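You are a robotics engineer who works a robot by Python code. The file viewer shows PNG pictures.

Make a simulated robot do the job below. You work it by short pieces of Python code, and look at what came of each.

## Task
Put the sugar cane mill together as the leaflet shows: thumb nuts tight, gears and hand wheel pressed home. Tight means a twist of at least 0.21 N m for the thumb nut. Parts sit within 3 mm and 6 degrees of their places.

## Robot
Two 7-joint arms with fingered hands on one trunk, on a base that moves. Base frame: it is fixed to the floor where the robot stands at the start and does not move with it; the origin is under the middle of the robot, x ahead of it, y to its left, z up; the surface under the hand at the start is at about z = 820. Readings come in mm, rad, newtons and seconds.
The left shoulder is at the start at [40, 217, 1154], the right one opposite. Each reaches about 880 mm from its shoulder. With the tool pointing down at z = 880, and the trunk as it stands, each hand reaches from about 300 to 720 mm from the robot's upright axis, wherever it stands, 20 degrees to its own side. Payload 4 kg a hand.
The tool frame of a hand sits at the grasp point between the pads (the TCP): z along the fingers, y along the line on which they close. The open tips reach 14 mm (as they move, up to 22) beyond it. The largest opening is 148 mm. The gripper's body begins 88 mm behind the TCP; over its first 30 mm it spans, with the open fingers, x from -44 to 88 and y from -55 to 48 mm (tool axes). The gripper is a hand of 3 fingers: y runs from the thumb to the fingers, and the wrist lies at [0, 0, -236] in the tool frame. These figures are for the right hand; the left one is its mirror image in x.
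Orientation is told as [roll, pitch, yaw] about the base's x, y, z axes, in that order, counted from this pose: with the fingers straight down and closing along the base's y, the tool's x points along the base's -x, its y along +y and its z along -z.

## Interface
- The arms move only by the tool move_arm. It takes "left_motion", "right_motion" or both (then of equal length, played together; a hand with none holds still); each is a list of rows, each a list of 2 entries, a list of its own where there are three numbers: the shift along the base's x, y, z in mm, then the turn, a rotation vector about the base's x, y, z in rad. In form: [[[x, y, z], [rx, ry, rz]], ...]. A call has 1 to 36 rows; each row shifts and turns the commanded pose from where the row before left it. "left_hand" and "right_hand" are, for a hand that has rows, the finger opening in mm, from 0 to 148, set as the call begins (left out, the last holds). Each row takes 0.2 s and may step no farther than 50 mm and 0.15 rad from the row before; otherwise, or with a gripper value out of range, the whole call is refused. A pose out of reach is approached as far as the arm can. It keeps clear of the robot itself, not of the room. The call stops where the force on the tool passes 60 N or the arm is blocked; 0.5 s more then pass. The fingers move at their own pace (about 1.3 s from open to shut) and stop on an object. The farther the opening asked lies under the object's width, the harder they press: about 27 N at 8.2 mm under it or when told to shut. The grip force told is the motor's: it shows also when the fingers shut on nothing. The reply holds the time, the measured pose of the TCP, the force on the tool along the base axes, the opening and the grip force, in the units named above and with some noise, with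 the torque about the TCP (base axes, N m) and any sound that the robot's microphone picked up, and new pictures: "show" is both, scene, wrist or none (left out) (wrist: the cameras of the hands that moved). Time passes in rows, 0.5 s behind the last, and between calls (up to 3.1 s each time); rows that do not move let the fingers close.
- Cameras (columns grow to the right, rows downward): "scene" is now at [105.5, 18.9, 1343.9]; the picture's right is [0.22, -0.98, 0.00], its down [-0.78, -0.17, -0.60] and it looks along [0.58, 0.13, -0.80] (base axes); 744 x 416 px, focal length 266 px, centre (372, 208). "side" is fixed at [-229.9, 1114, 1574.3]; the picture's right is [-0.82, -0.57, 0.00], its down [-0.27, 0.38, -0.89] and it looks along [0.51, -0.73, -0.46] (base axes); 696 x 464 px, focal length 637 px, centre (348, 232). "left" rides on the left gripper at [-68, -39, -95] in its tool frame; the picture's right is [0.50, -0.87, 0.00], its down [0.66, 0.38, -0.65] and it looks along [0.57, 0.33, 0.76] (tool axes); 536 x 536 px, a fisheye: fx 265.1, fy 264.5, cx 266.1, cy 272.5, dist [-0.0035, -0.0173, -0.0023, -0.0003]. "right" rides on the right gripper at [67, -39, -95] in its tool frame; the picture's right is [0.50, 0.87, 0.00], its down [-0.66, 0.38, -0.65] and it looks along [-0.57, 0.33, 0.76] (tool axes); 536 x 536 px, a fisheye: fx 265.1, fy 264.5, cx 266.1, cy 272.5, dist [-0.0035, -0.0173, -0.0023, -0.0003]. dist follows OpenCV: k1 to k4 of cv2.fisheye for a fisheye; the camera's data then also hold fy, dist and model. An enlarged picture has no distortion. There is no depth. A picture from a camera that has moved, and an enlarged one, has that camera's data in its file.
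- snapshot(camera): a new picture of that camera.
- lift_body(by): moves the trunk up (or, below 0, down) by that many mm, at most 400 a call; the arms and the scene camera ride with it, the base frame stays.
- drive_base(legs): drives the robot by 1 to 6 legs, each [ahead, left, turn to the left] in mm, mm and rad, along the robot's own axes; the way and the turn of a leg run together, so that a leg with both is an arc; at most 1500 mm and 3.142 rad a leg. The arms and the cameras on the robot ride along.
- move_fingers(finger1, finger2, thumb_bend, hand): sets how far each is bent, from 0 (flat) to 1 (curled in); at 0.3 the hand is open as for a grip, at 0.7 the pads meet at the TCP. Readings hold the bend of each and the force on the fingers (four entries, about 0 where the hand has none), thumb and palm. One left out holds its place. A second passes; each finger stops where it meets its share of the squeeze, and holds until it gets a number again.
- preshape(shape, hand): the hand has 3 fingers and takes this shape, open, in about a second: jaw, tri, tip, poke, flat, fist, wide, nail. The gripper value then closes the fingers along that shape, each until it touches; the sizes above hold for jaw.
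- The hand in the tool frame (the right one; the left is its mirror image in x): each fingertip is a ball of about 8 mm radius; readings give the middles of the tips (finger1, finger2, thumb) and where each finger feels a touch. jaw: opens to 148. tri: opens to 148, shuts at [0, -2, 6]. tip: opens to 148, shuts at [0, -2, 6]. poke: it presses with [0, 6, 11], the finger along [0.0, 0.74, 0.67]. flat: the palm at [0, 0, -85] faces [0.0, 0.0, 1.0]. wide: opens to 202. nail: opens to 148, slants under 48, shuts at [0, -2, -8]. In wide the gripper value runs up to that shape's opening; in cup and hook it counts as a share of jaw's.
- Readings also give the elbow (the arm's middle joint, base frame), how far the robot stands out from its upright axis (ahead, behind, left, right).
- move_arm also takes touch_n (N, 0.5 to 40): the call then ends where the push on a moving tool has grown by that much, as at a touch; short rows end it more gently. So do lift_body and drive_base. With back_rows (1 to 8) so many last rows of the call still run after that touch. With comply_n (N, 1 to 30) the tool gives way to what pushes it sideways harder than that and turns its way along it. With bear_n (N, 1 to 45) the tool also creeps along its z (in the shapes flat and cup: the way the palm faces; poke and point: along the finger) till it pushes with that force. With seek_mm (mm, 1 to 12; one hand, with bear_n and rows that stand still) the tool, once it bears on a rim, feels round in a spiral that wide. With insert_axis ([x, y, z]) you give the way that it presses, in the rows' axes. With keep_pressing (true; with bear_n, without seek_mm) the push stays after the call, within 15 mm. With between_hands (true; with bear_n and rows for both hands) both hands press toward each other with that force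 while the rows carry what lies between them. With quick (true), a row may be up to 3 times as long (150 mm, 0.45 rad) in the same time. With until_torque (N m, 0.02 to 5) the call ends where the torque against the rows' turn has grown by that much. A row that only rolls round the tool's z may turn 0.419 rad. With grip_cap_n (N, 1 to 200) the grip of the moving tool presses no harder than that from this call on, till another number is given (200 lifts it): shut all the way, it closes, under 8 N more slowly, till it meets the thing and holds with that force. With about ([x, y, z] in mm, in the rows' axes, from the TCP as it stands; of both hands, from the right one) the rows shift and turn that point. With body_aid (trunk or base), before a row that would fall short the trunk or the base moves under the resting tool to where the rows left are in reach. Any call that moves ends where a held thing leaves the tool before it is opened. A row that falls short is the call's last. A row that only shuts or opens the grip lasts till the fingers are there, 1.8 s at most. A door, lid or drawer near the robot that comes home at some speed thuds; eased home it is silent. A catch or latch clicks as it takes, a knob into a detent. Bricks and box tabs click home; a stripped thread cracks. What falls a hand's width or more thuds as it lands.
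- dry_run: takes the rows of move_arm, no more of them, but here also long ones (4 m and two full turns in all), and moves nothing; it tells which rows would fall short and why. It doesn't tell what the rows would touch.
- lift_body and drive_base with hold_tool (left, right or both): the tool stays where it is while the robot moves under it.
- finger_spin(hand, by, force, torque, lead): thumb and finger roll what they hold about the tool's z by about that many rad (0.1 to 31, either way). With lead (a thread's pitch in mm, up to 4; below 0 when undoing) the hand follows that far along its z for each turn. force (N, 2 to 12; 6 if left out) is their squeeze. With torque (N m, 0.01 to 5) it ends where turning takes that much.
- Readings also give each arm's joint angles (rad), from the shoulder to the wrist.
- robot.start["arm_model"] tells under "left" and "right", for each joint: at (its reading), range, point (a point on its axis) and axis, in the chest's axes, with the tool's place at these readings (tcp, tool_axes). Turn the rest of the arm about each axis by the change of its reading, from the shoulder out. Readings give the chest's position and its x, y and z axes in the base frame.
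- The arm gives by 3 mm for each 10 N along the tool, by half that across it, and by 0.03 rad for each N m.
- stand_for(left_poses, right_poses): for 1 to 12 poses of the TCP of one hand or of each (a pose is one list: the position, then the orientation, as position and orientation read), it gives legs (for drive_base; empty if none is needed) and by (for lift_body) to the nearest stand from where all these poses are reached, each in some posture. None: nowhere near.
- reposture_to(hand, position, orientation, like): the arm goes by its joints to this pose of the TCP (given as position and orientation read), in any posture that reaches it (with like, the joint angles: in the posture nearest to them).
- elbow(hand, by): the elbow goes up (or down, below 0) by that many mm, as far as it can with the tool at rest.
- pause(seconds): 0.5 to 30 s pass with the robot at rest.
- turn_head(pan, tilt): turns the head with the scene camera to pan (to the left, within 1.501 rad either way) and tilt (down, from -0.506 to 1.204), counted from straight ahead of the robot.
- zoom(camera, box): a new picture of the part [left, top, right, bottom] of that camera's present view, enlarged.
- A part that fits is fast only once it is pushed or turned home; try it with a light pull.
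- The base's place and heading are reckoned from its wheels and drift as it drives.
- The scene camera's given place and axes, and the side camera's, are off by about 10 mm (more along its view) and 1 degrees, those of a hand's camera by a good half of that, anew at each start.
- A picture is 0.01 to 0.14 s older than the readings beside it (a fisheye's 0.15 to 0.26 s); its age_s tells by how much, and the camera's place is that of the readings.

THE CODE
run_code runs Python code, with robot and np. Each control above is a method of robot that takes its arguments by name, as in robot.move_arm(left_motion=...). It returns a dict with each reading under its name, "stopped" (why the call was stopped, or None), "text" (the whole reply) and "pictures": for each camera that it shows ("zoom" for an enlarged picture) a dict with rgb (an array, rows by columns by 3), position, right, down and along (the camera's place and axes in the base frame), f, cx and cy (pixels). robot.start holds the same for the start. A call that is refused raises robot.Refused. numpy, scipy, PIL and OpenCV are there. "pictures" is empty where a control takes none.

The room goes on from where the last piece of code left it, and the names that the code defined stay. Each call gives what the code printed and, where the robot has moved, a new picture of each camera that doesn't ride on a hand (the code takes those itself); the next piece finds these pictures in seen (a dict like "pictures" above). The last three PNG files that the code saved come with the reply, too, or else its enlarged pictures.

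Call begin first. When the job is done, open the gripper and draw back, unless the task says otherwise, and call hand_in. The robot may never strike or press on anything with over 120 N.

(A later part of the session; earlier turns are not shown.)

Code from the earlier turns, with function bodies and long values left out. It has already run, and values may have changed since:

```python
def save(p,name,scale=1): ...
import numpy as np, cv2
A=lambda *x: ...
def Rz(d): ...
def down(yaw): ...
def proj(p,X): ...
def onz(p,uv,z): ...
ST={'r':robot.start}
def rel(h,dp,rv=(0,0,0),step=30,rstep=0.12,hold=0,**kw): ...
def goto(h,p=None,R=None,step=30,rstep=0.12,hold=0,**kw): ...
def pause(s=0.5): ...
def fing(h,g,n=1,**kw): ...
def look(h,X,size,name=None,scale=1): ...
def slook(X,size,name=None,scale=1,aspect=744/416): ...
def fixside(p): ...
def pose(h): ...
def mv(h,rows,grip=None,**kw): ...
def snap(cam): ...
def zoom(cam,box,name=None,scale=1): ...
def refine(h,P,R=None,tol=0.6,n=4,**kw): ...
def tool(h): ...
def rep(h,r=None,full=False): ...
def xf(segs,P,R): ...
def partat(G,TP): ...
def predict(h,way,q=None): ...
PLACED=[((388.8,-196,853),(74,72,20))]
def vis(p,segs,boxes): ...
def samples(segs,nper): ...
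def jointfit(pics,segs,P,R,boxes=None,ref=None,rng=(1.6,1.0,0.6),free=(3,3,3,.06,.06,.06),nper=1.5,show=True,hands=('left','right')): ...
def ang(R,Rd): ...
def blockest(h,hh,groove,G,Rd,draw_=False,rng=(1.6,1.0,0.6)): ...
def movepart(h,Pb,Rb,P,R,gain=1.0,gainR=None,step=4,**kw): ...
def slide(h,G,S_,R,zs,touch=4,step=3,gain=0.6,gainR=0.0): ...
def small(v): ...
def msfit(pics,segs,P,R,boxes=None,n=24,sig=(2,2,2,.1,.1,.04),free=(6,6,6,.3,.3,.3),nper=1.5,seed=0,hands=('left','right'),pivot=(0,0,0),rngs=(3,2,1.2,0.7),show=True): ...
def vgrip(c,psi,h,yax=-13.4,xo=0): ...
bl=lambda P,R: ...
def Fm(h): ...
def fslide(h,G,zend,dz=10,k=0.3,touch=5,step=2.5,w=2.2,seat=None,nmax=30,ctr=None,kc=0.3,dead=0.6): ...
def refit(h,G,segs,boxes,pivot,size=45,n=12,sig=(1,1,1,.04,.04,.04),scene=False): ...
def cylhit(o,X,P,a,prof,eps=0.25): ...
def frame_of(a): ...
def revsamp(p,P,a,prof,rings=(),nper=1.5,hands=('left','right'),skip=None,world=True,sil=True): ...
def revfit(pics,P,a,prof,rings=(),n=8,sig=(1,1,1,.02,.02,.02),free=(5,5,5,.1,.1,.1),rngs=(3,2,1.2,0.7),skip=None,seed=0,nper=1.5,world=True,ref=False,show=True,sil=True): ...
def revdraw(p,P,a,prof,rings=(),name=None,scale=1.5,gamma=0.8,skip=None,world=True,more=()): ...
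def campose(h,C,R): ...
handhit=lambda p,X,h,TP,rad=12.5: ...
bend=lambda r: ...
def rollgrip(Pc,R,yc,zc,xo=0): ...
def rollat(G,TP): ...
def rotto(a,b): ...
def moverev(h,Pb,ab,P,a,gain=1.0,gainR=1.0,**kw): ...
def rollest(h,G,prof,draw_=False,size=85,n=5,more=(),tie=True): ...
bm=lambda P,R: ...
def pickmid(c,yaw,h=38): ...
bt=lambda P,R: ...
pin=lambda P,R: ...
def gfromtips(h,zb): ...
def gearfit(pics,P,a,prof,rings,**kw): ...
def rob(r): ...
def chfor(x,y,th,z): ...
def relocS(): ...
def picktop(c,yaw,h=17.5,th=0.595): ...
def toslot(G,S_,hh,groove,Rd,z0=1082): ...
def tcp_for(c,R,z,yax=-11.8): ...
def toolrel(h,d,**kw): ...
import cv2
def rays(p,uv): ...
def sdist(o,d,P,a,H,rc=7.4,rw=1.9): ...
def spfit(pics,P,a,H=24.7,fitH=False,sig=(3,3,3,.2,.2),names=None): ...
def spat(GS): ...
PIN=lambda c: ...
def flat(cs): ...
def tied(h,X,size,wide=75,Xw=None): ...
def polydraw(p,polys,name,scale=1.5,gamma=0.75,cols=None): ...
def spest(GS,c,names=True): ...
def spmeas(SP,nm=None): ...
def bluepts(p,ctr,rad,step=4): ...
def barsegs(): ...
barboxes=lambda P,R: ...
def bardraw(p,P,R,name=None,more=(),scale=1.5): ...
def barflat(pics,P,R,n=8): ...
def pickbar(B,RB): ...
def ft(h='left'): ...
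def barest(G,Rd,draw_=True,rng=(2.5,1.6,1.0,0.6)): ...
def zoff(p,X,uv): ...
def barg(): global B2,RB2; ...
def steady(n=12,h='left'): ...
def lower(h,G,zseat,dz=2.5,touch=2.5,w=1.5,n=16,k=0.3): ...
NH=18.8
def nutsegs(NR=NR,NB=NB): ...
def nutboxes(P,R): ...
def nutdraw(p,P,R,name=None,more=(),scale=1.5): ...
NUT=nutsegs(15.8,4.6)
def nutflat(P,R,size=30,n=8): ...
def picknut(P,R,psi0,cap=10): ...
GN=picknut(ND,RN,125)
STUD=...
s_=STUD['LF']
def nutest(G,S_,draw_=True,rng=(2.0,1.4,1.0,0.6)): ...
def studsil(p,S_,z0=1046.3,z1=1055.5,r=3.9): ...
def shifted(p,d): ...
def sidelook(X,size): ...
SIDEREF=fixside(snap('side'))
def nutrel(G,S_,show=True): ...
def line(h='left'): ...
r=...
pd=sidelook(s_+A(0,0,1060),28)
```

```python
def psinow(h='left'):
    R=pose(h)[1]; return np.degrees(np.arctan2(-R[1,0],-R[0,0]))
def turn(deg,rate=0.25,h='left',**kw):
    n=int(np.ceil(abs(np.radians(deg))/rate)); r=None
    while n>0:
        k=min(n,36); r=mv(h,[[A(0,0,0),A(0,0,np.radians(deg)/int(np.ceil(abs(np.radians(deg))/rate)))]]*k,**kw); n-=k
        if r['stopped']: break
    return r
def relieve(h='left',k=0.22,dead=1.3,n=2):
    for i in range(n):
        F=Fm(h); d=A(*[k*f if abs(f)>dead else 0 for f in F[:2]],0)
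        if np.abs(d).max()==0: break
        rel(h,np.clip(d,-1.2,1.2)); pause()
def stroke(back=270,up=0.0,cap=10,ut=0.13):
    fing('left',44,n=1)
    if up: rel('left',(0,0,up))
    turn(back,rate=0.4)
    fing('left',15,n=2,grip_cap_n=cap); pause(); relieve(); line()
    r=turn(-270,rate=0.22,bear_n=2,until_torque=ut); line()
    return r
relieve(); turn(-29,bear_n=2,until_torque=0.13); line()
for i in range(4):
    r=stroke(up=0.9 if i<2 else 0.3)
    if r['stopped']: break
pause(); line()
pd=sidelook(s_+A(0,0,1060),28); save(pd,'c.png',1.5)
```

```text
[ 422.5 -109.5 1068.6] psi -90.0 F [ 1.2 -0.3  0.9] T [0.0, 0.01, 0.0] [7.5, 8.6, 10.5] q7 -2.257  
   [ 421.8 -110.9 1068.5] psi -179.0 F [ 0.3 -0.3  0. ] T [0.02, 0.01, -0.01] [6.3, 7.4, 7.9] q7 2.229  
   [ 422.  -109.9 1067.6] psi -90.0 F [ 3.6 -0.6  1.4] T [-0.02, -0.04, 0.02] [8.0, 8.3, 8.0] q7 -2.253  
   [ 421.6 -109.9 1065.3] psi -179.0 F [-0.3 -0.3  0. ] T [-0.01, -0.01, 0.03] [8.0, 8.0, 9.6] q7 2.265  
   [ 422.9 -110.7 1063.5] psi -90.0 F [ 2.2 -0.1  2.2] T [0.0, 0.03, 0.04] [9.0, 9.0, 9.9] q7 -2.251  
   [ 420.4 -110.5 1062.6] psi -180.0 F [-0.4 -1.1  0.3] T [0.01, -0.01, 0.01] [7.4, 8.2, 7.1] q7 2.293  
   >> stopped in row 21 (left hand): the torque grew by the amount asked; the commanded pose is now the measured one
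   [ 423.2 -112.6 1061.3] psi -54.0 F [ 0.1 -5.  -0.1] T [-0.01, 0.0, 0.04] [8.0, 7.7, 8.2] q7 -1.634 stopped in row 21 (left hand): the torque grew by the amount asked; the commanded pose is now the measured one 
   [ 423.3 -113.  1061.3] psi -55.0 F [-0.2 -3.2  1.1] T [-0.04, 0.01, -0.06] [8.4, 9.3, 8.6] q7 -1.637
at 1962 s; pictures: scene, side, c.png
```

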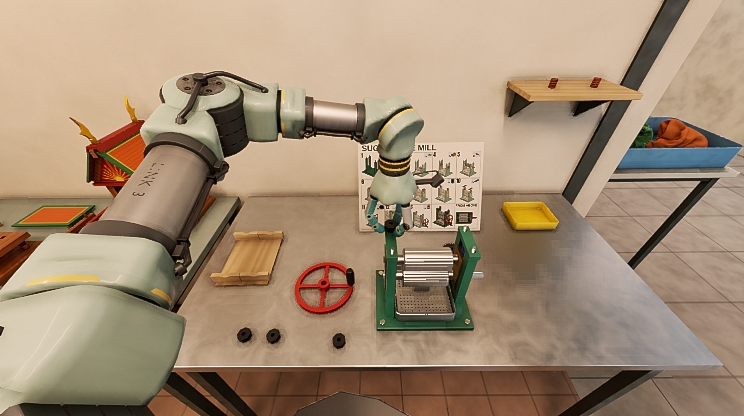

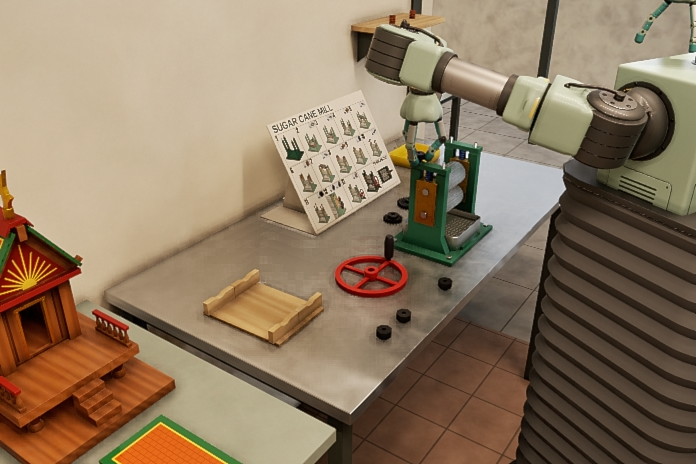

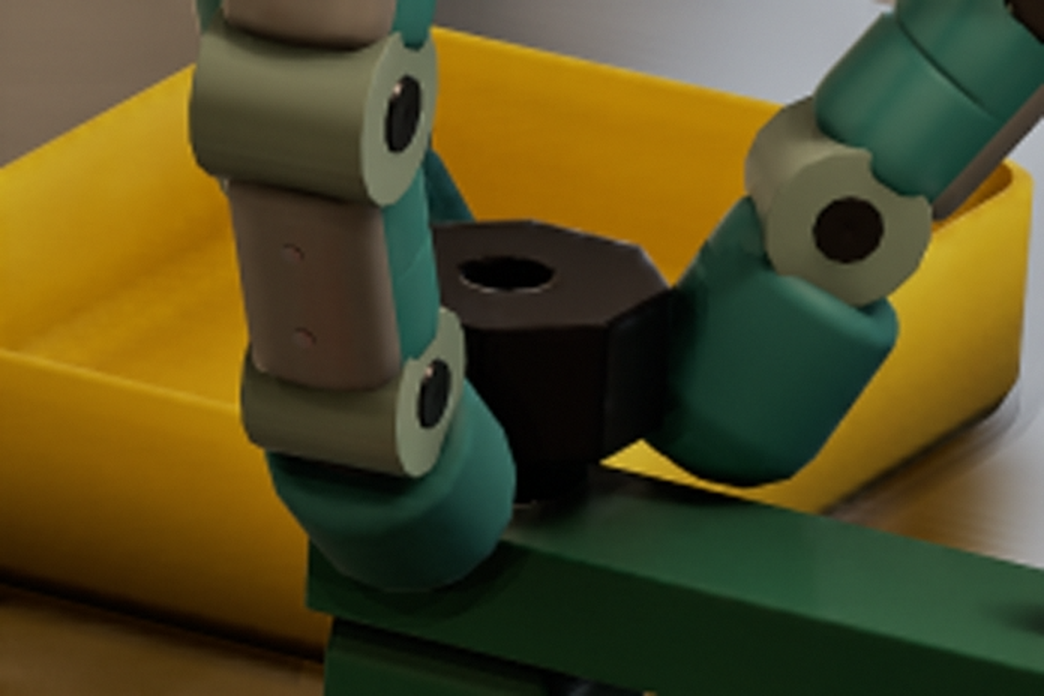

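```python
NS={'z':1051.8-1043/360*1.25,'xy':A(422.0,-110.5)}
def stroke(back=None,cap=10,ut=0.13,fwd=270):
    fing('left',44,n=1); pause()
    P=pose('left')[0]; zt=NS['z']+19.3
    rel('left',(0,0,zt-P[2]+0.5))
    p0=psinow(); 
    if back is None: back=45*np.floor(((200-p0)%360)/45)
    turn(back,rate=0.4); pause()
    P=pose('left')[0]; d=A(NS['xy'][0]-P[0],NS['xy'][1]-P[1],zt-P[2]); d[np.abs(d)<0.9]=0
    if np.abs(d).max()>0: rel('left',d)
    fing('left',15,n=2,grip_cap_n=cap); pause(); relieve(); line(); p1=psinow()
    r=turn(-fwd,rate=0.22,bear_n=1.5,until_torque=ut); line()
    d=(p1-psinow())%360; NS['z']-=d/360*1.25; print('   turned',round(d),'nut z',round(NS['z'],1))
    return r
for i in range(5):
    r=stroke()
    if r['stopped']: break
pause(); line()
pd=sidelook(s_+A(0,0,1060),28); save(pd,'c.png',1.5)
```

```text
[ 421.  -108.9 1067.1] psi 171.0 F [-1.   0.2 -0.2] T [0.01, -0.03, 0.0] [6.6, 6.7, 6.2] q7 2.138  
   [ 421.6 -109.8 1066.6] psi -99.0 F [-1.7 -1.4  1.2] T [-0.04, 0.0, 0.05] [8.2, 8.5, 8.8] q7 -2.423  
   turned 270 nut z 1047.2
   [ 420.9 -109.  1067. ] psi 171.0 F [-0.5 -0.2 -0.4] T [-0.01, 0.01, 0.01] [6.2, 7.5, 6.5] q7 2.161  
   >> stopped in row 17 (left hand): the torque grew by the amount asked; the commanded pose is now the measured one
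   [ 423.2 -111.8 1065.3] psi -20.0 F [ 1.9 -2.   0.3] T [-0.01, 0.0, 0.06] [6.9, 8.0, 9.0] q7 -1.037 stopped in row 17 (left hand): the torque grew by the amount asked; the commanded pose is now the measured one 
   turned 191 nut z 1046.6
   [ 423.3 -111.9 1065.3] psi -20.0 F [ 0.5 -1.   0.7] T [0.03, 0.02, 0.02] [6.9, 8.3, 8.7] q7 -1.035
at 1989 s; pictures: scene, side, c.png
```

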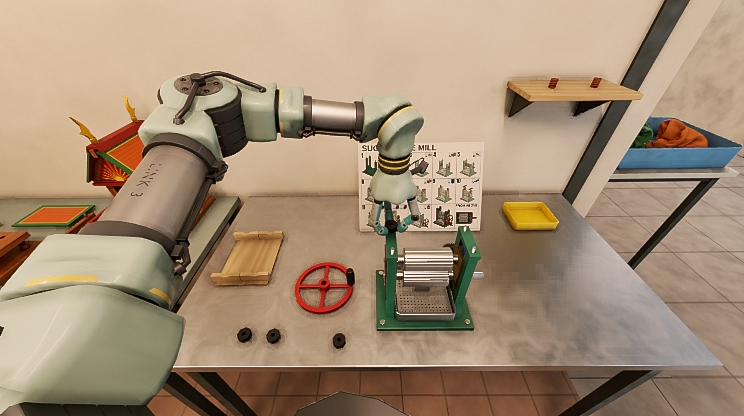

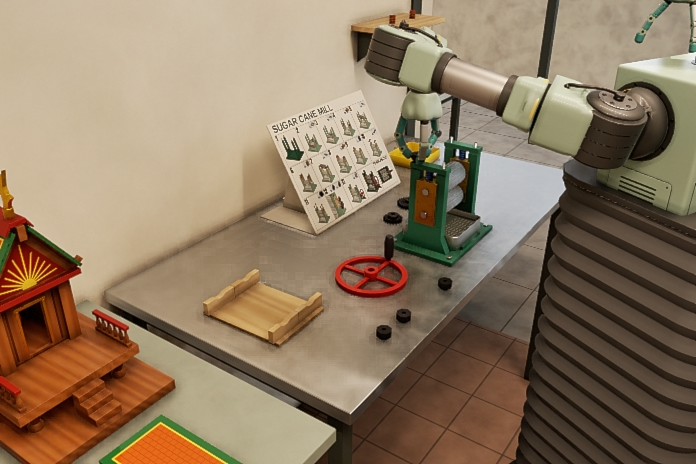

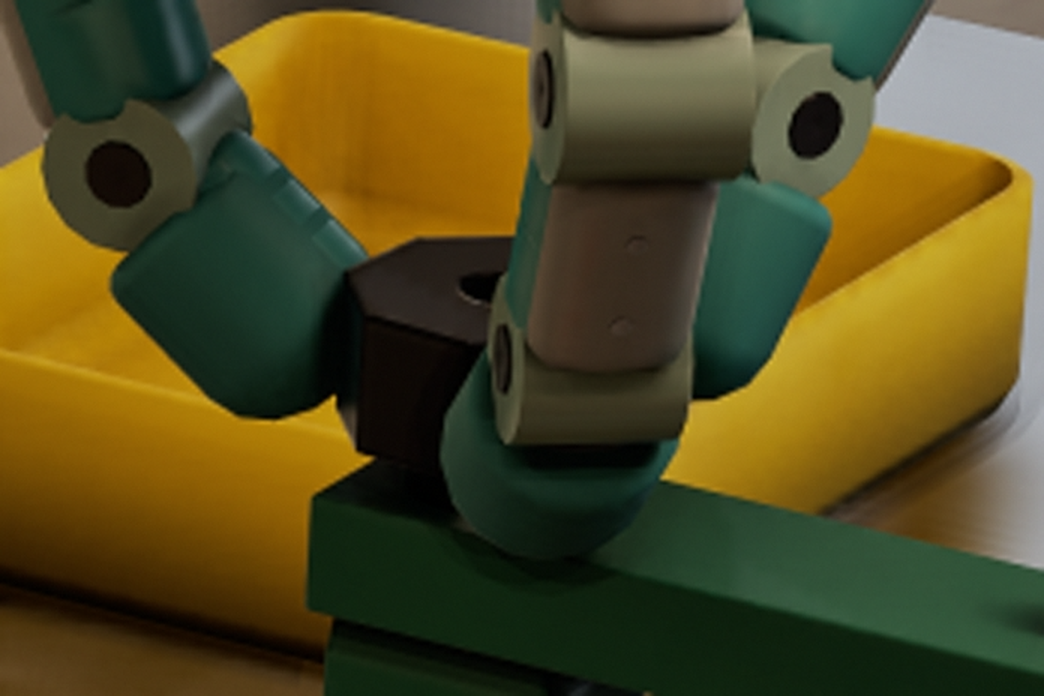

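```python
def Tz(n=3):
    v=[]
    for i in range(n):
        pause(); v.append(ST['r']['left_torque'][2])
    return float(np.mean(v))
fing('left',15,n=2,grip_cap_n=18); pause(); line()
for i in range(10):
    r=turn(-4,rate=0.04); t=Tz(2); print(round(psinow(),1),round(t,3),[ST['r']['left_finger forces'][j] for j in(0,1,4)],ST['r']['left_fingertips'],Fm('left').round(1))
    if t>0.27: break
```

```text
[ 423.5 -111.8 1065.1] psi -20.0 F [ 0.3 -1.3  0.4] T [-0.04, 0.01, 0.06] [12.5, 14.5, 14.9] q7 -1.035  
-23.5 0.145 [12.6, 16.6, 17.3] [[-16.1, 8.7, 5.2], [19.2, 9.1, 4.6], [0.1, -20.4, 5.0]] [ 1.3 -2.7 -0.6]
-27.3 0.23 [12.1, 15.6, 18.6] [[-17.0, 8.7, 5.0], [19.2, 9.1, 4.6], [0.1, -20.4, 5.0]] [ 1.1 -4.7  0.5]
-31.1 0.255 [11.5, 17.1, 18.3] [[-17.0, 8.7, 5.0], [19.2, 9.1, 4.6], [0.1, -20.4, 5.0]] [-1.3 -2.2 -0. ]
-35.4 0.24 [11.1, 16.9, 18.1] [[-17.2, 8.3, 4.9], [19.2, 9.1, 4.6], [0.1, -20.4, 5.0]] [-2.5 -1.7 -0.5]
-39.1 0.29 [11.2, 17.0, 17.6] [[-17.2, 8.3, 4.9], [18.8, 10.6, 5.6], [0.1, -20.4, 5.0]] [-1.8 -2.4 -0. ]
at 2000 s; pictures: scene, side
```

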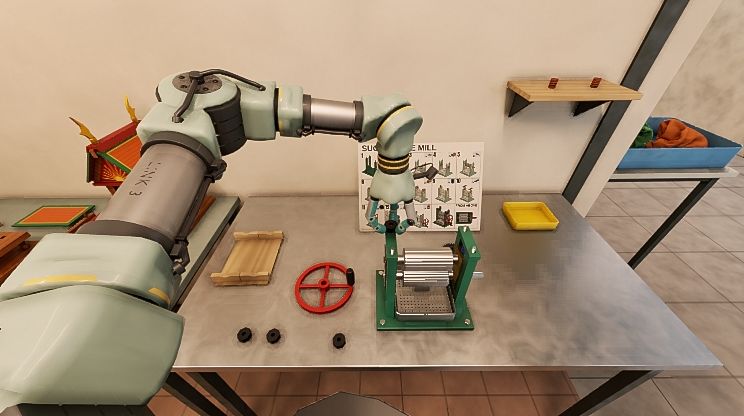

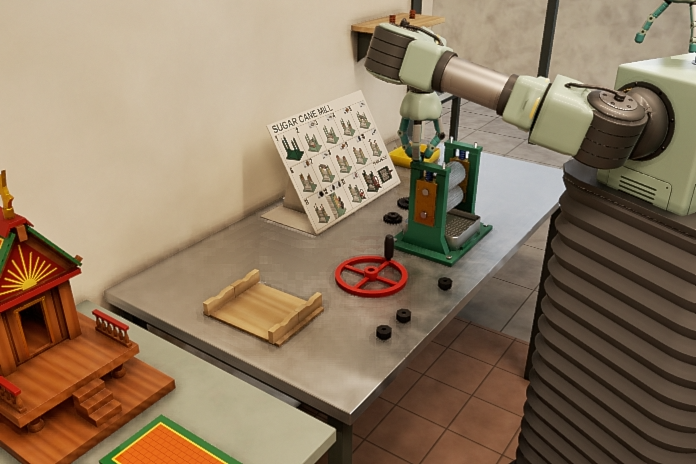

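```python
for i in range(5):
    r=turn(-4,rate=0.04); t=Tz(4); print(round(psinow(),1),round(t,3),[ST['r']['left_finger forces'][j] for j in(0,1,4)],ST['r']['left_fingertips'],Fm('left').round(1), [k for k in ST['r'] if 'sound' in k])
    if t>0.32: break
fing('left',50,n=2,grip_cap_n=10); print('free',Tz(4))
rel('left',(0,0,45),step=10); pause()
pd=sidelook(s_+A(0,0,1055),28); save(pd,'c.png',1.5); ps=slook(s_+A(0,0,1055),30,'b.png',1.5)
```

```text
-43.1 0.312 [10.9, 17.7, 17.9] [[-17.2, 8.3, 4.9], [19.2, 9.5, 5.4], [0.1, -20.4, 5.0]] [-2.8 -2.7 -0.3] []
-47.1 0.328 [11.2, 17.5, 18.1] [[-17.2, 8.3, 4.9], [19.2, 9.5, 5.4], [0.1, -20.4, 5.0]] [-2.1 -2.3  0. ] []
free -0.004999999999999999
at 2012 s; pictures: scene, side, c.png, b.png
```

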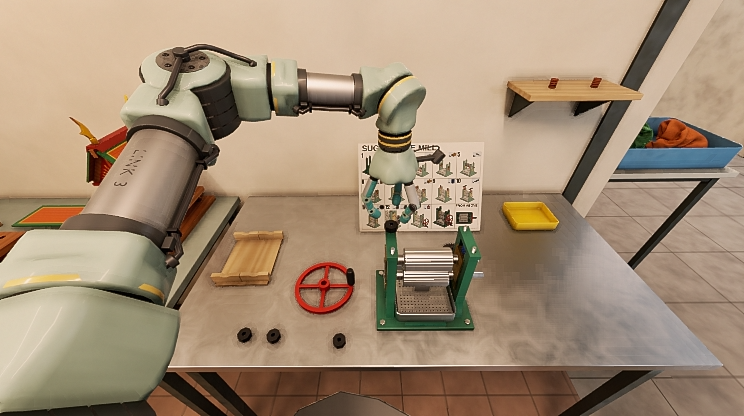

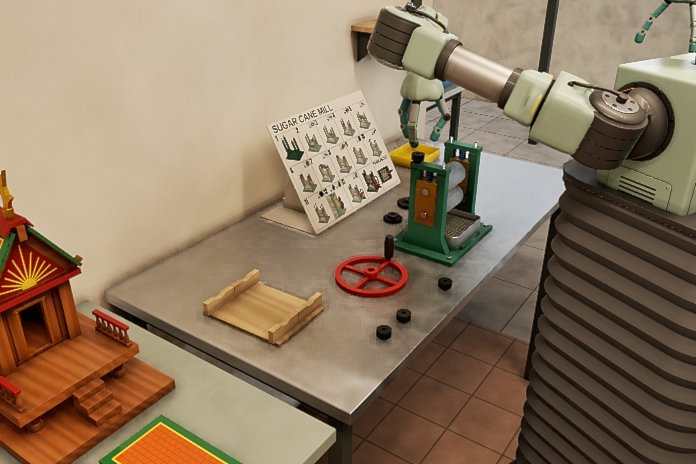

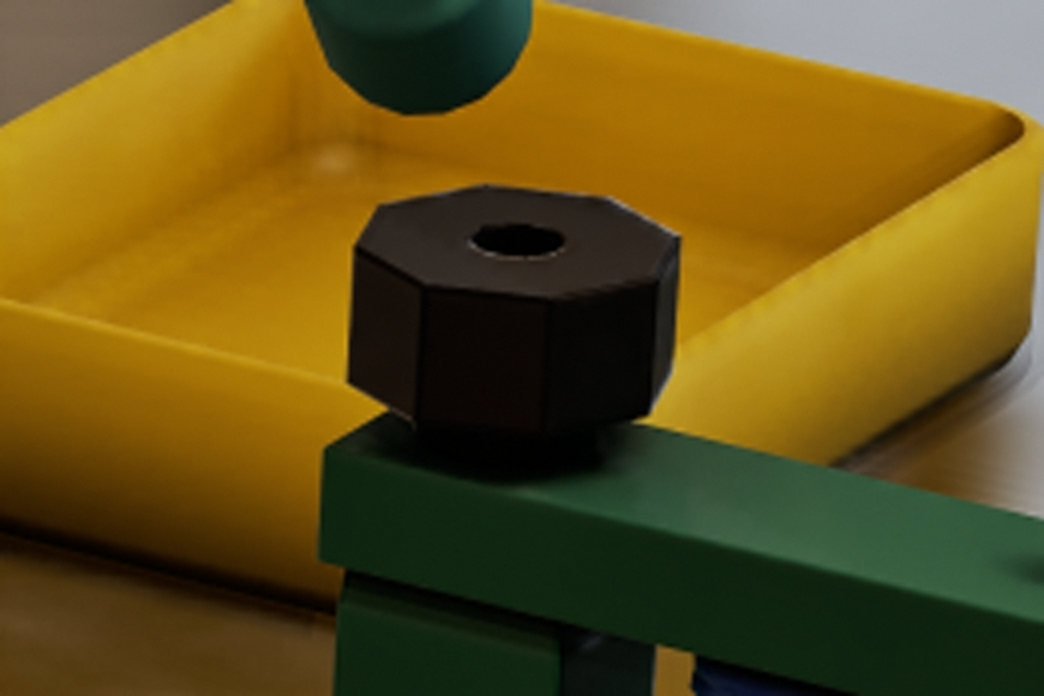

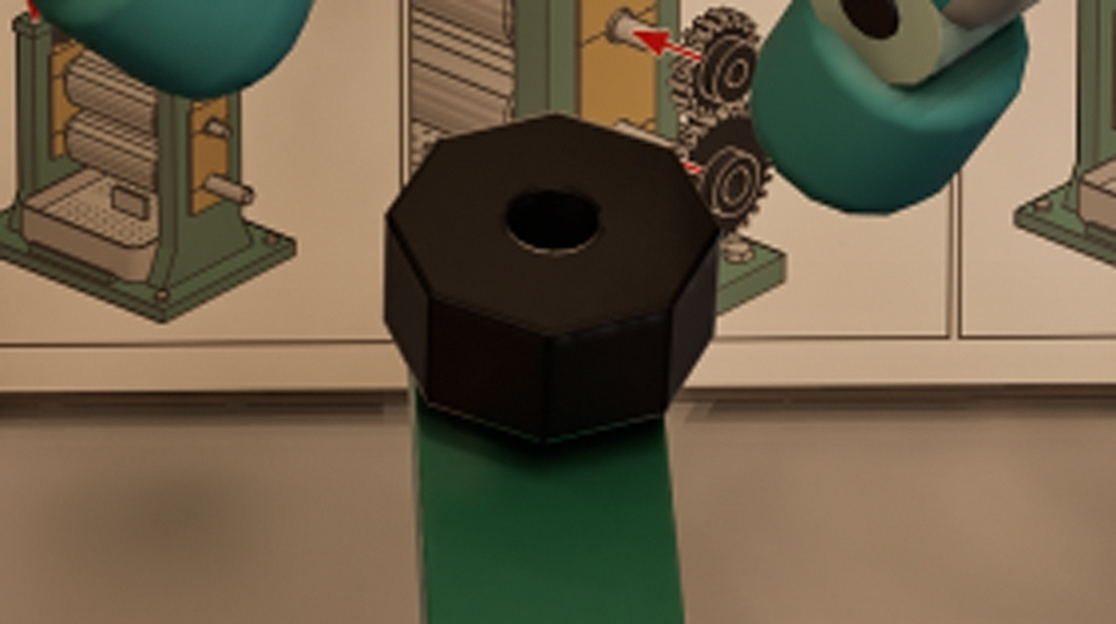

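```python
PLACED.append(((421.5,-111.3,1057),(13,13,7)))
rel('left',(0,0,30),step=15)
NC=A(268,16,820.6)
way=[(A(380,0,1130),down(0)),(A(300,20,1080),down(45)),(A(272,16,930),down(90)),(A(272,16,839),down(90))]
predict('left',way)
for p_,R_ in way[:3]: goto('left',p_,R_,step=22,rstep=0.12)
fing('left',60); pause(); rep('left',full=True)
def findnut(P0,size=45):
    pause(); pa=look('left',P0+A(0,0,15),size)
    im=cv2.GaussianBlur(pa['rgb'].astype(np.float32),(0,0),1.5); v=im.max(2); sat=im[...,1]-im[...,0]
    m=((v<0.5*np.median(v))&(sat<6)).astype(np.uint8); m=cv2.morphologyEx(m,cv2.MORPH_OPEN,np.ones((9,9),np.uint8))
    n,lab,st,cen=cv2.connectedComponentsWithStats(m)
    k=min([i for i in range(1,n) if st[i,4]>4000],key=lambda i:np.linalg.norm(cen[i]-268))
    c=onz(pa,cen[k],820.6+12); P=A(c[0],c[1],820.6); best=None
    pa=look('left',P+A(0,0,12),30)
    res=[]
    for yaw in (0,11,22,34):
        o=msfit([pa],NUT,P,Rz(yaw),nutboxes,n=6,sig=(1.5,1.5,0.01,1e-5,1e-5,0.06),free=(5,5,0.3,1e-4,1e-4,0.3),pivot=(0,0,NH),show=False); res.append(o)
    print([(o[0].round(1).tolist(),round(np.degrees(np.arctan2(o[1][1,0],o[1][0,0])),1),o[2:] if len(o)>2 and np.isscalar(o[2]) else '') for o in res])
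    return res,pa
res,pa=findnut(NC); print(len(res[0]),[type(x) for x in res[0]])
i=nutdraw(pa,res[0][0],res[0][1],'a.png')
```

```text
-> [ 380.    0. 1130.] q [ 2.05  0.91 -1.92  1.9  -1.86  1.83 -0.78] elb [ 295.  266. 1374.] err 0.000 (159, 'cam', 'mill')
   -> [ 300.   20. 1080.] q [ 1.92  1.02 -1.83  2.25 -1.97  1.79  0.29] elb [ 288.  298. 1335.] err 0.000 (159, 'palm', 'mill')
   -> [272.  16. 930.] q [ 1.47  0.99 -1.85  2.3  -2.33  1.59  1.31] elb [ 301.  284. 1239.] err 0.000 (92, 'palm', 'mill')
   -> [272.  16. 839.] q [ 1.27  0.93 -1.91  2.15 -2.48  1.43  1.37] elb [ 299.  270. 1188.] err 0.000 (86, 'wrist', 'mill')
left pos [271.9  16.8 928.1] z [-0.007, 0.0, -1.0] x [-0. -1.  0.] F [-0.31, 0.18, 0.29] T [0.01, 0.02, 0.02] gap 59.4 grip 0.1 stop: None
   tips [[-33.5, 18.3, 6.0], [32.4, 19.4, 6.3], [-0.2, -37.6, 6.6]] ff [0.0, 0.1, 0.0, 0.1] bend [0.54, 0.54, 0.54] touch None 
   q [1.449, 0.99, -1.836, 2.3, -2.342, 1.604, 1.311] elb [ 303.  289. 1236.]
[([271.0, 13.4, 821.4], np.float64(8.0), ''), ([273.4, 17.3, 820.7], np.float64(9.9), ''), ([273.5, 17.2, 820.7], np.float64(9.0), ''), ([271.4, 13.0, 820.6], np.float64(38.5), '')]
2 [<class 'numpy.ndarray'>, <class 'numpy.ndarray'>]
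at 2021 s; pictures: scene, side, a.png
```

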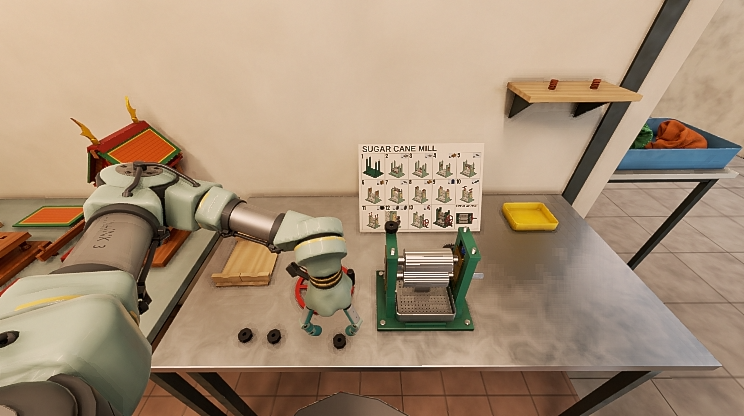

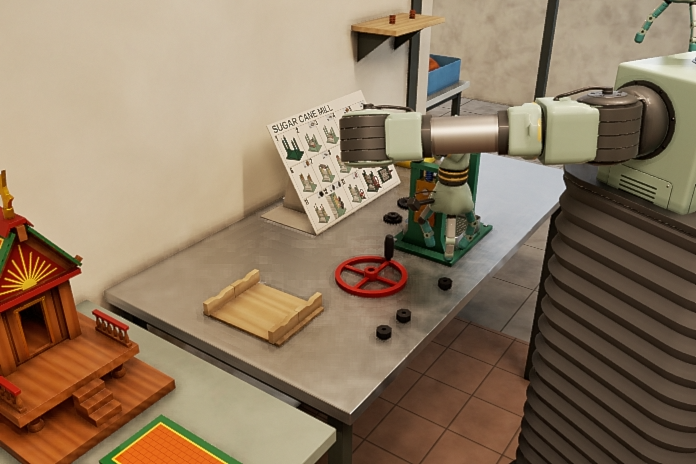

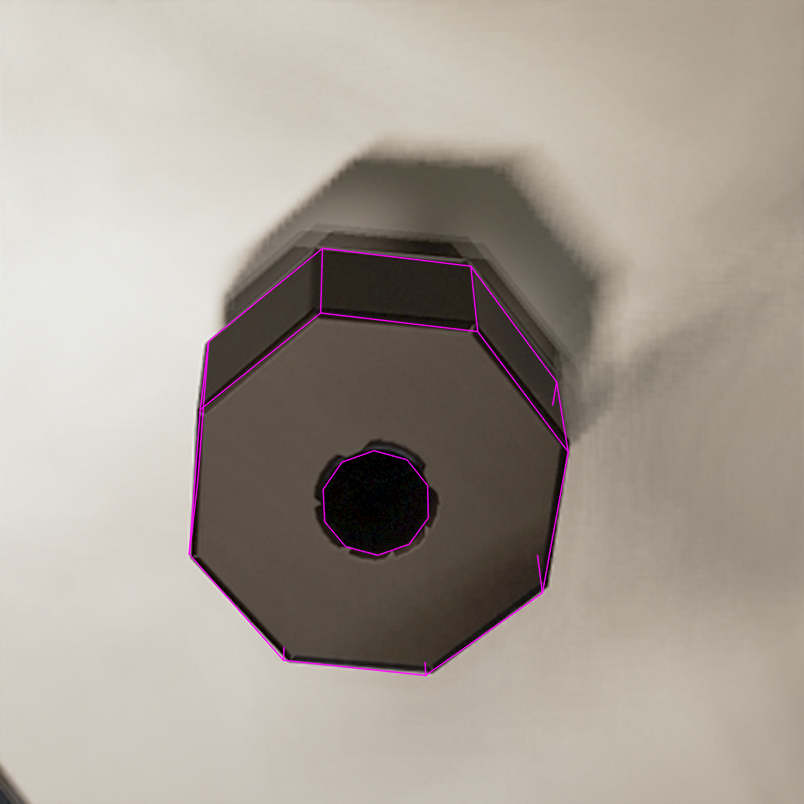

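```python
GN=picknut(res[0][0],Rz(8.5),95)
s_=STUD['RF']
way=[(A(272,14,1000),down(98)),(A(300,-20,1130),down(120)),(A(380,-200,1135),down(140)),(s_+A(0,0,1110),down(150)),(s_+A(0,0,1070),down(150)),(s_+A(0,0,1065),down(30)),(s_+A(0,0,1065),down(-90))]
predict('left',way)
```

```text
refine 1 [ 0.2  -0.11  0.18] [-0.1  -0.16 -0.01]
  msfit [0.61, 0.6, 0.6, 0.6, 0.6] d [-0.9   1.56  0.86] [-0.    0.    2.33]
  msfit [0.57, 0.57, 0.57, 0.57, 0.57] d [-0.03 -1.62  0.48] [ 0.    0.   -1.49]
g [ 1.51 -1.36 18.91]
  msfit [0.55, 0.55, 0.54, 0.54, 0.54] d [0.84 0.1  0.82] [ 0.    0.   -0.56]
g [ 0.19  1.44 19.18]
   [[-17.7, 11.1, 5.7], [18.8, 10.6, 5.4], [0.0, -18.4, 6.1]] [9.3, 9.1, 9.5] 10.3 [-0.1 -0.1  0.1]
   [[-17.7, 11.1, 5.7], [18.8, 10.6, 5.4], [0.0, -18.4, 6.1]] [9.3, 9.2, 9.6] 9.9 [ 0.   0.2 -0.2]
   [[-17.7, 9.9, 4.7], [18.9, 10.3, 5.6], [0.0, -18.4, 6.1]] [9.8, 9.3, 10.3] 10.1 [-0.2 -0.3  0. ]
   [[-17.7, 9.9, 4.7], [18.9, 10.3, 5.6], [0.0, -18.4, 6.1]] [9.9, 9.3, 10.3] 10.2 [ 0.  -0.9 -0.1]
   [[-17.7, 9.9, 4.7], [18.9, 10.3, 5.6], [0.0, -18.4, 6.1]] [9.8, 9.3, 10.3] 10.3 [ 0.3 -0.  -0.2]
   [[-17.9, 10.3, 5.7], [18.7, 10.7, 6.5], [0.0, -18.4, 6.1]] [9.0, 8.8, 10.2] 9.9 [ 0.2 -0.1  0.2]
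   [[-17.9, 10.3, 5.7], [18.7, 10.7, 6.5], [0.0, -18.4, 6.1]] [8.9, 8.8, 10.4] 10.3 [ 0.3 -0.2 -0.4]
   [[-17.9, 10.3, 5.7], [18.7, 10.7, 6.5], [0.0, -18.4, 6.1]] [9.0, 8.8, 10.3] 9.8 [-0.4 -0.1 -0.2]
left pos [272.3  14.2 849.4] z [-0.002, 0.003, -1.0] x [ 0.15 -0.99 -0.  ] F [-0.38, -0.1, -0.25] T [-0.01, -0.01, -0.03] gap 25.3 grip 9.8 stop: None
   tips [[-17.9, 10.3, 5.7], [18.7, 10.7, 6.5], [0.0, -18.4, 6.1]] ff [9.0, 8.8, 10.3, 0.0] bend [0.63, 0.63, 0.63] touch [[-13.1, 6.8, 5.7], [15.0, 6.9, 5.9], [-0.2, -14.1, 6.2]] 
   q [1.211, 0.934, -1.836, 2.157, -2.506, 1.482, 1.494] elb [ 296.  277. 1190.]
  msfit [0.61, 0.61, 0.61, 0.6, 0.6] d [-0.26 -0.13  1.31] [ 2.75 -0.95  3.3 ]
(array([-0.46,  0.02, 17.76]), array([[-0.06, -1.  ,  0.04],
       [-1.  ,  0.06,  0.02],
       [-0.03, -0.04, -1.  ]]))
   -> [ 272.   14. 1000.] q [ 1.55  1.01 -1.73  2.34 -2.24  1.75  1.38] elb [ 300.  290. 1272.] err 0.000 (86, 'palm', 'mill')
   -> [ 300.  -20. 1130.] q [ 1.8   0.9  -1.56  2.17 -2.02  2.02  1.57] elb [ 310.  258. 1339.] err 0.000 (123, 'palm', 'mill')
   -> [ 380. -200. 1135.] q [ 1.76  0.4  -1.59  1.47 -2.08  2.02  1.72] elb [ 335.   75. 1346.] err 0.000 (156, 'palm', 'mill')
   -> [ 422. -281. 1110.] q [ 1.7   0.12 -1.62  0.96 -2.1   1.98  1.67] elb [ 312.  -24. 1328.] err 0.000 (133, 'palm', 'mill')
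   -> [ 422. -281. 1070.] q [ 1.63  0.13 -1.61  0.98 -2.12  1.92  1.72] elb [ 315.  -22. 1303.] err 0.000 (93, 'palm', 'mill')
   -> [ 422. -281. 1065.] q [ 1.7   0.12 -1.79  0.98 -1.91  1.78 -0.32] elb [ 313.  -24. 1321.] err 0.000 (88, 'palm', 'mill')
   -> [ 422. -281. 1065.] q [ 1.74  0.11 -1.9   0.98 -1.77  1.7  -2.4 ] elb [ 310.  -27. 1335.] err 0.000 (88, 'palm', 'mill')
at 2035 s; pictures: scene, side, a.png
```

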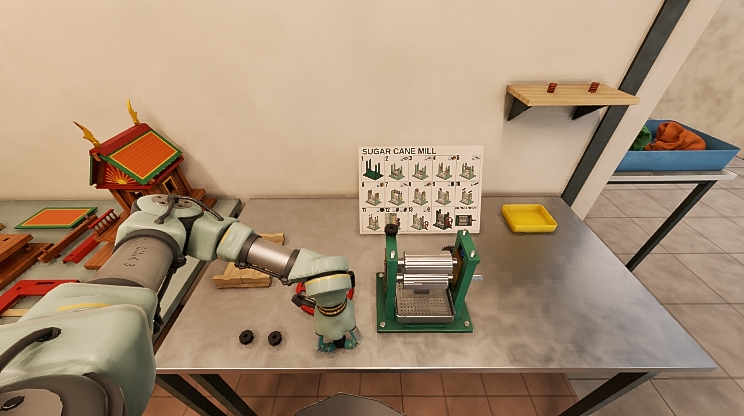

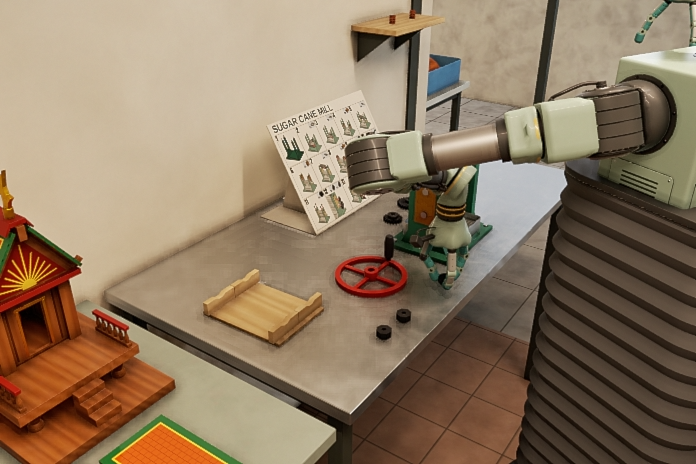

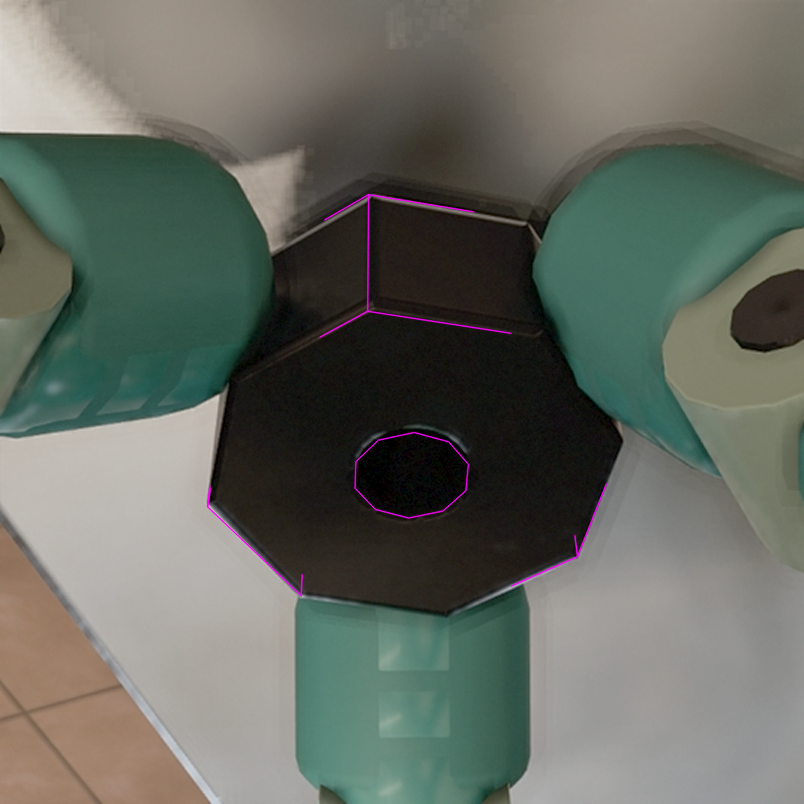

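```python
for p_,R_ in way[:3]: goto('left',p_,R_,step=20,rstep=0.1)
goto('left',s_+A(0,0,1105),down(170),step=15,rstep=0.1); refine('left',s_+A(-0.5,0,1082),down(170)); ft()
GN=(A(0,0.3,17.9),GN[1])
out=nutrel(GN,s_); rep('left')
```

```text
!! off [-1.23 -2.54  1.8 ] [ 0.25 -0.06 -0.3 ]
   refine 3 [ 1.81 -1.   -0.01] [-0.17  0.23  0.06]
   [[-17.9, 10.3, 5.7], [18.7, 10.7, 6.5], [-0.6, -19.9, 6.4]] [8.4, 9.2, 9.8] 9.5 [-0.1 -0.1 -0.2]
   left n [-0.62 -0.79] px/mm 12.8 nut [ 419.1 -279.6 1064. ]
   scene n [-0.42 -0.91] px/mm 11.1 nut [ 416.6 -278.3 1067. ]
   side n [-0.9  -0.43] px/mm 9.7 nut [ 420.3 -278.1 1063.5]
left pos [ 419.8 -279.2 1081.7] z [0.003, -0.002, -1.0] x [ 0.98 -0.17  0.  ] F [0.03, 0.22, 0.35] T [0.0, 0.01, -0.02] gap 25.3 grip 10.0 stop: None
at 2050 s; pictures: scene, side, a.png, b.png, c.png
```

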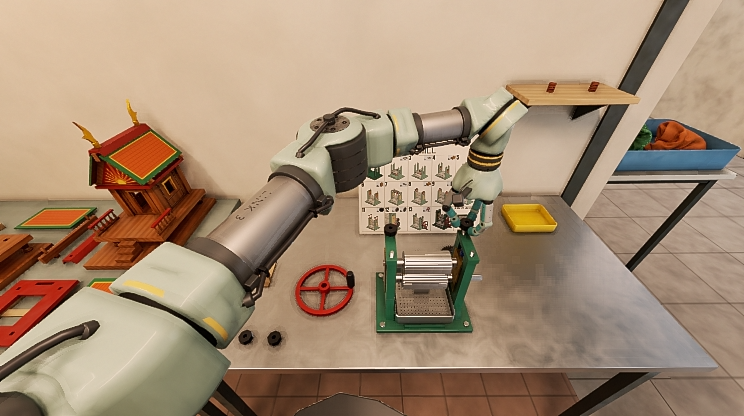

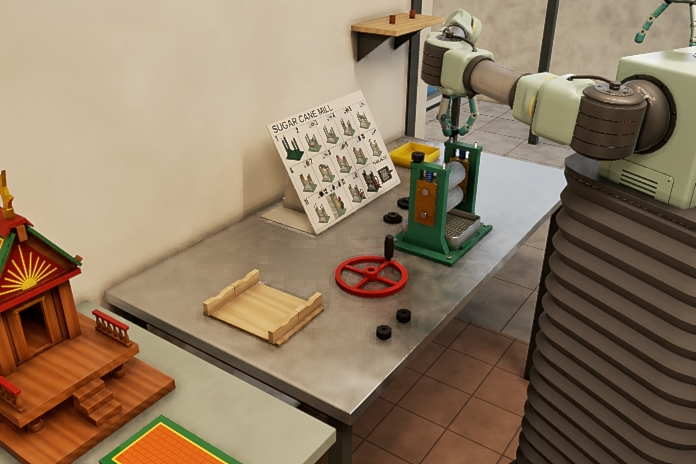

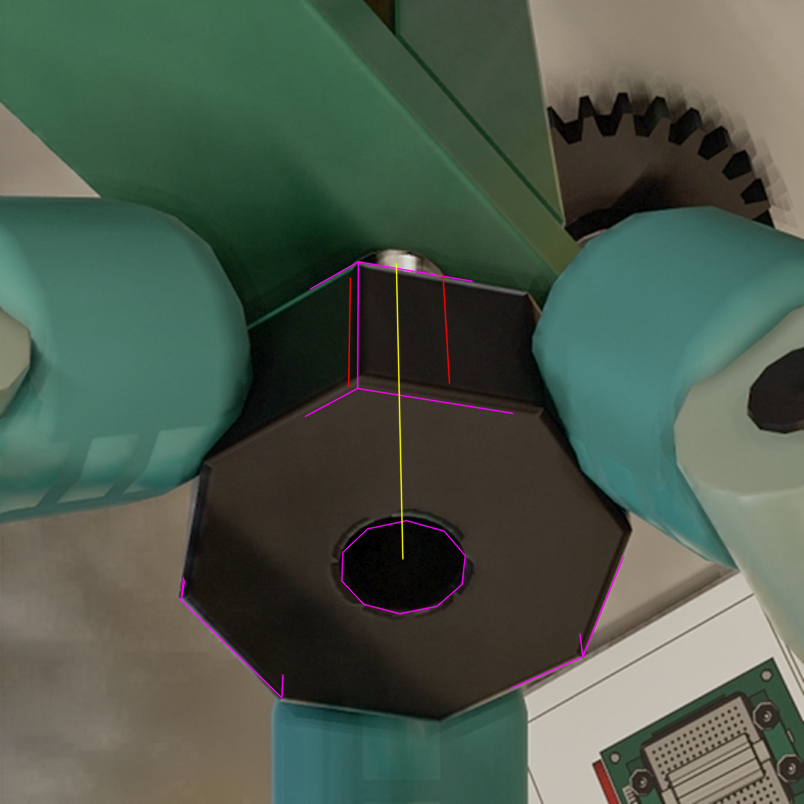

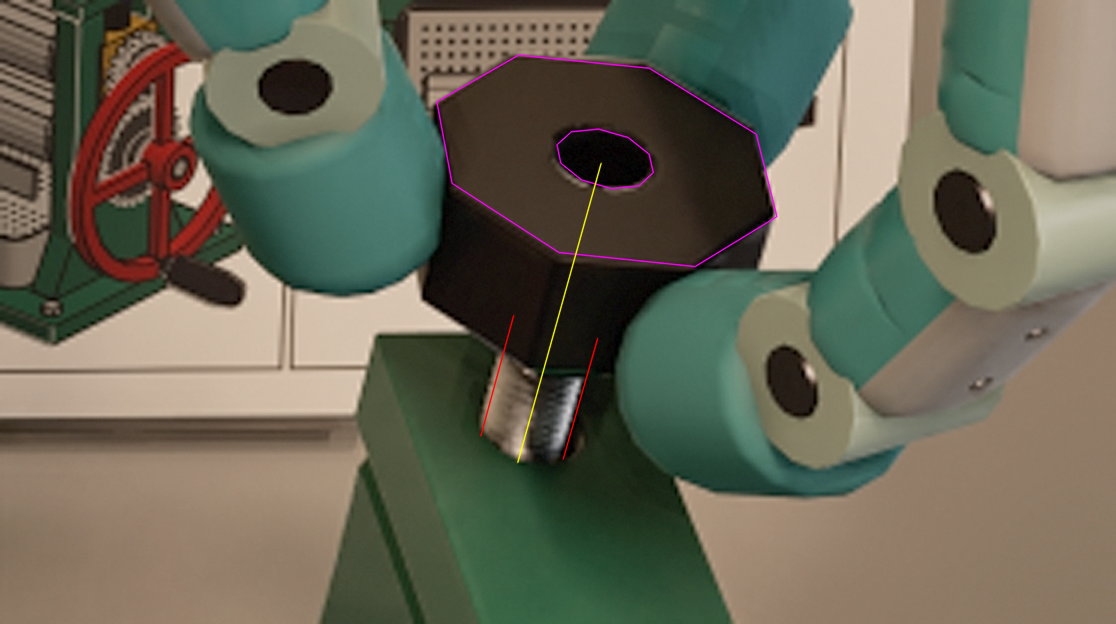

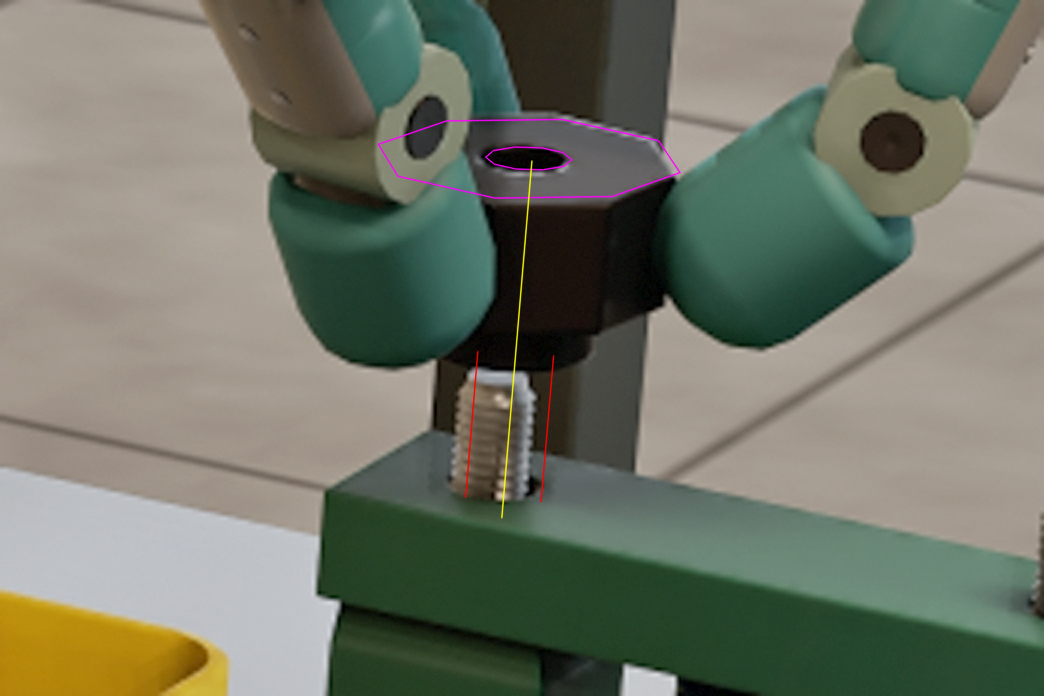

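```python
def setnut(n=16):
    for i in range(n):
        r=rel('left',(0,0,-1.3),step=0.65,touch_n=2.5); pause(); P=pose('left')[0]; F=Fm('left'); print(P.round(1),F.round(1),[ST['r']['left_finger forces'][j] for j in(0,1,4)],bool(r['stopped']))
        if F[2]>1.5 and np.hypot(*F[:2])<F[2]: break
        if P[2]<1074: relieve(n=1,dead=1.5)
        if P[2]<1069.3: break
    return P
rel('left',(1.2,-0.55,-3),step=1.5)
P=setnut()
pd=sidelook(s_+A(0,0,1060),28); save(pd,'c.png',1.5)
```

```text
[ 422.4 -280.  1077.2] [ 0.2  0.3 -0. ] [8.2, 9.2, 10.5] False
[ 420.7 -281.6 1075.5] [-0.2  0.3  0.1] [8.3, 8.9, 10.8] False
[ 420.7 -281.7 1075.1] [-0.1  0.2 -0.4] [8.2, 8.9, 10.8] False
[ 421.2 -279.2 1073. ] [-0.4  0.5 -0.2] [7.9, 9.6, 10.6] False
[ 420.6 -279.7 1071.2] [-0.7  0.5 -1.1] [7.9, 9.5, 10.6] False
[ 420.5 -279.7 1070.9] [-0.3 -0.6  2.4] [8.6, 9.4, 10.5] False
at 2059 s; pictures: scene, side, c.png
```

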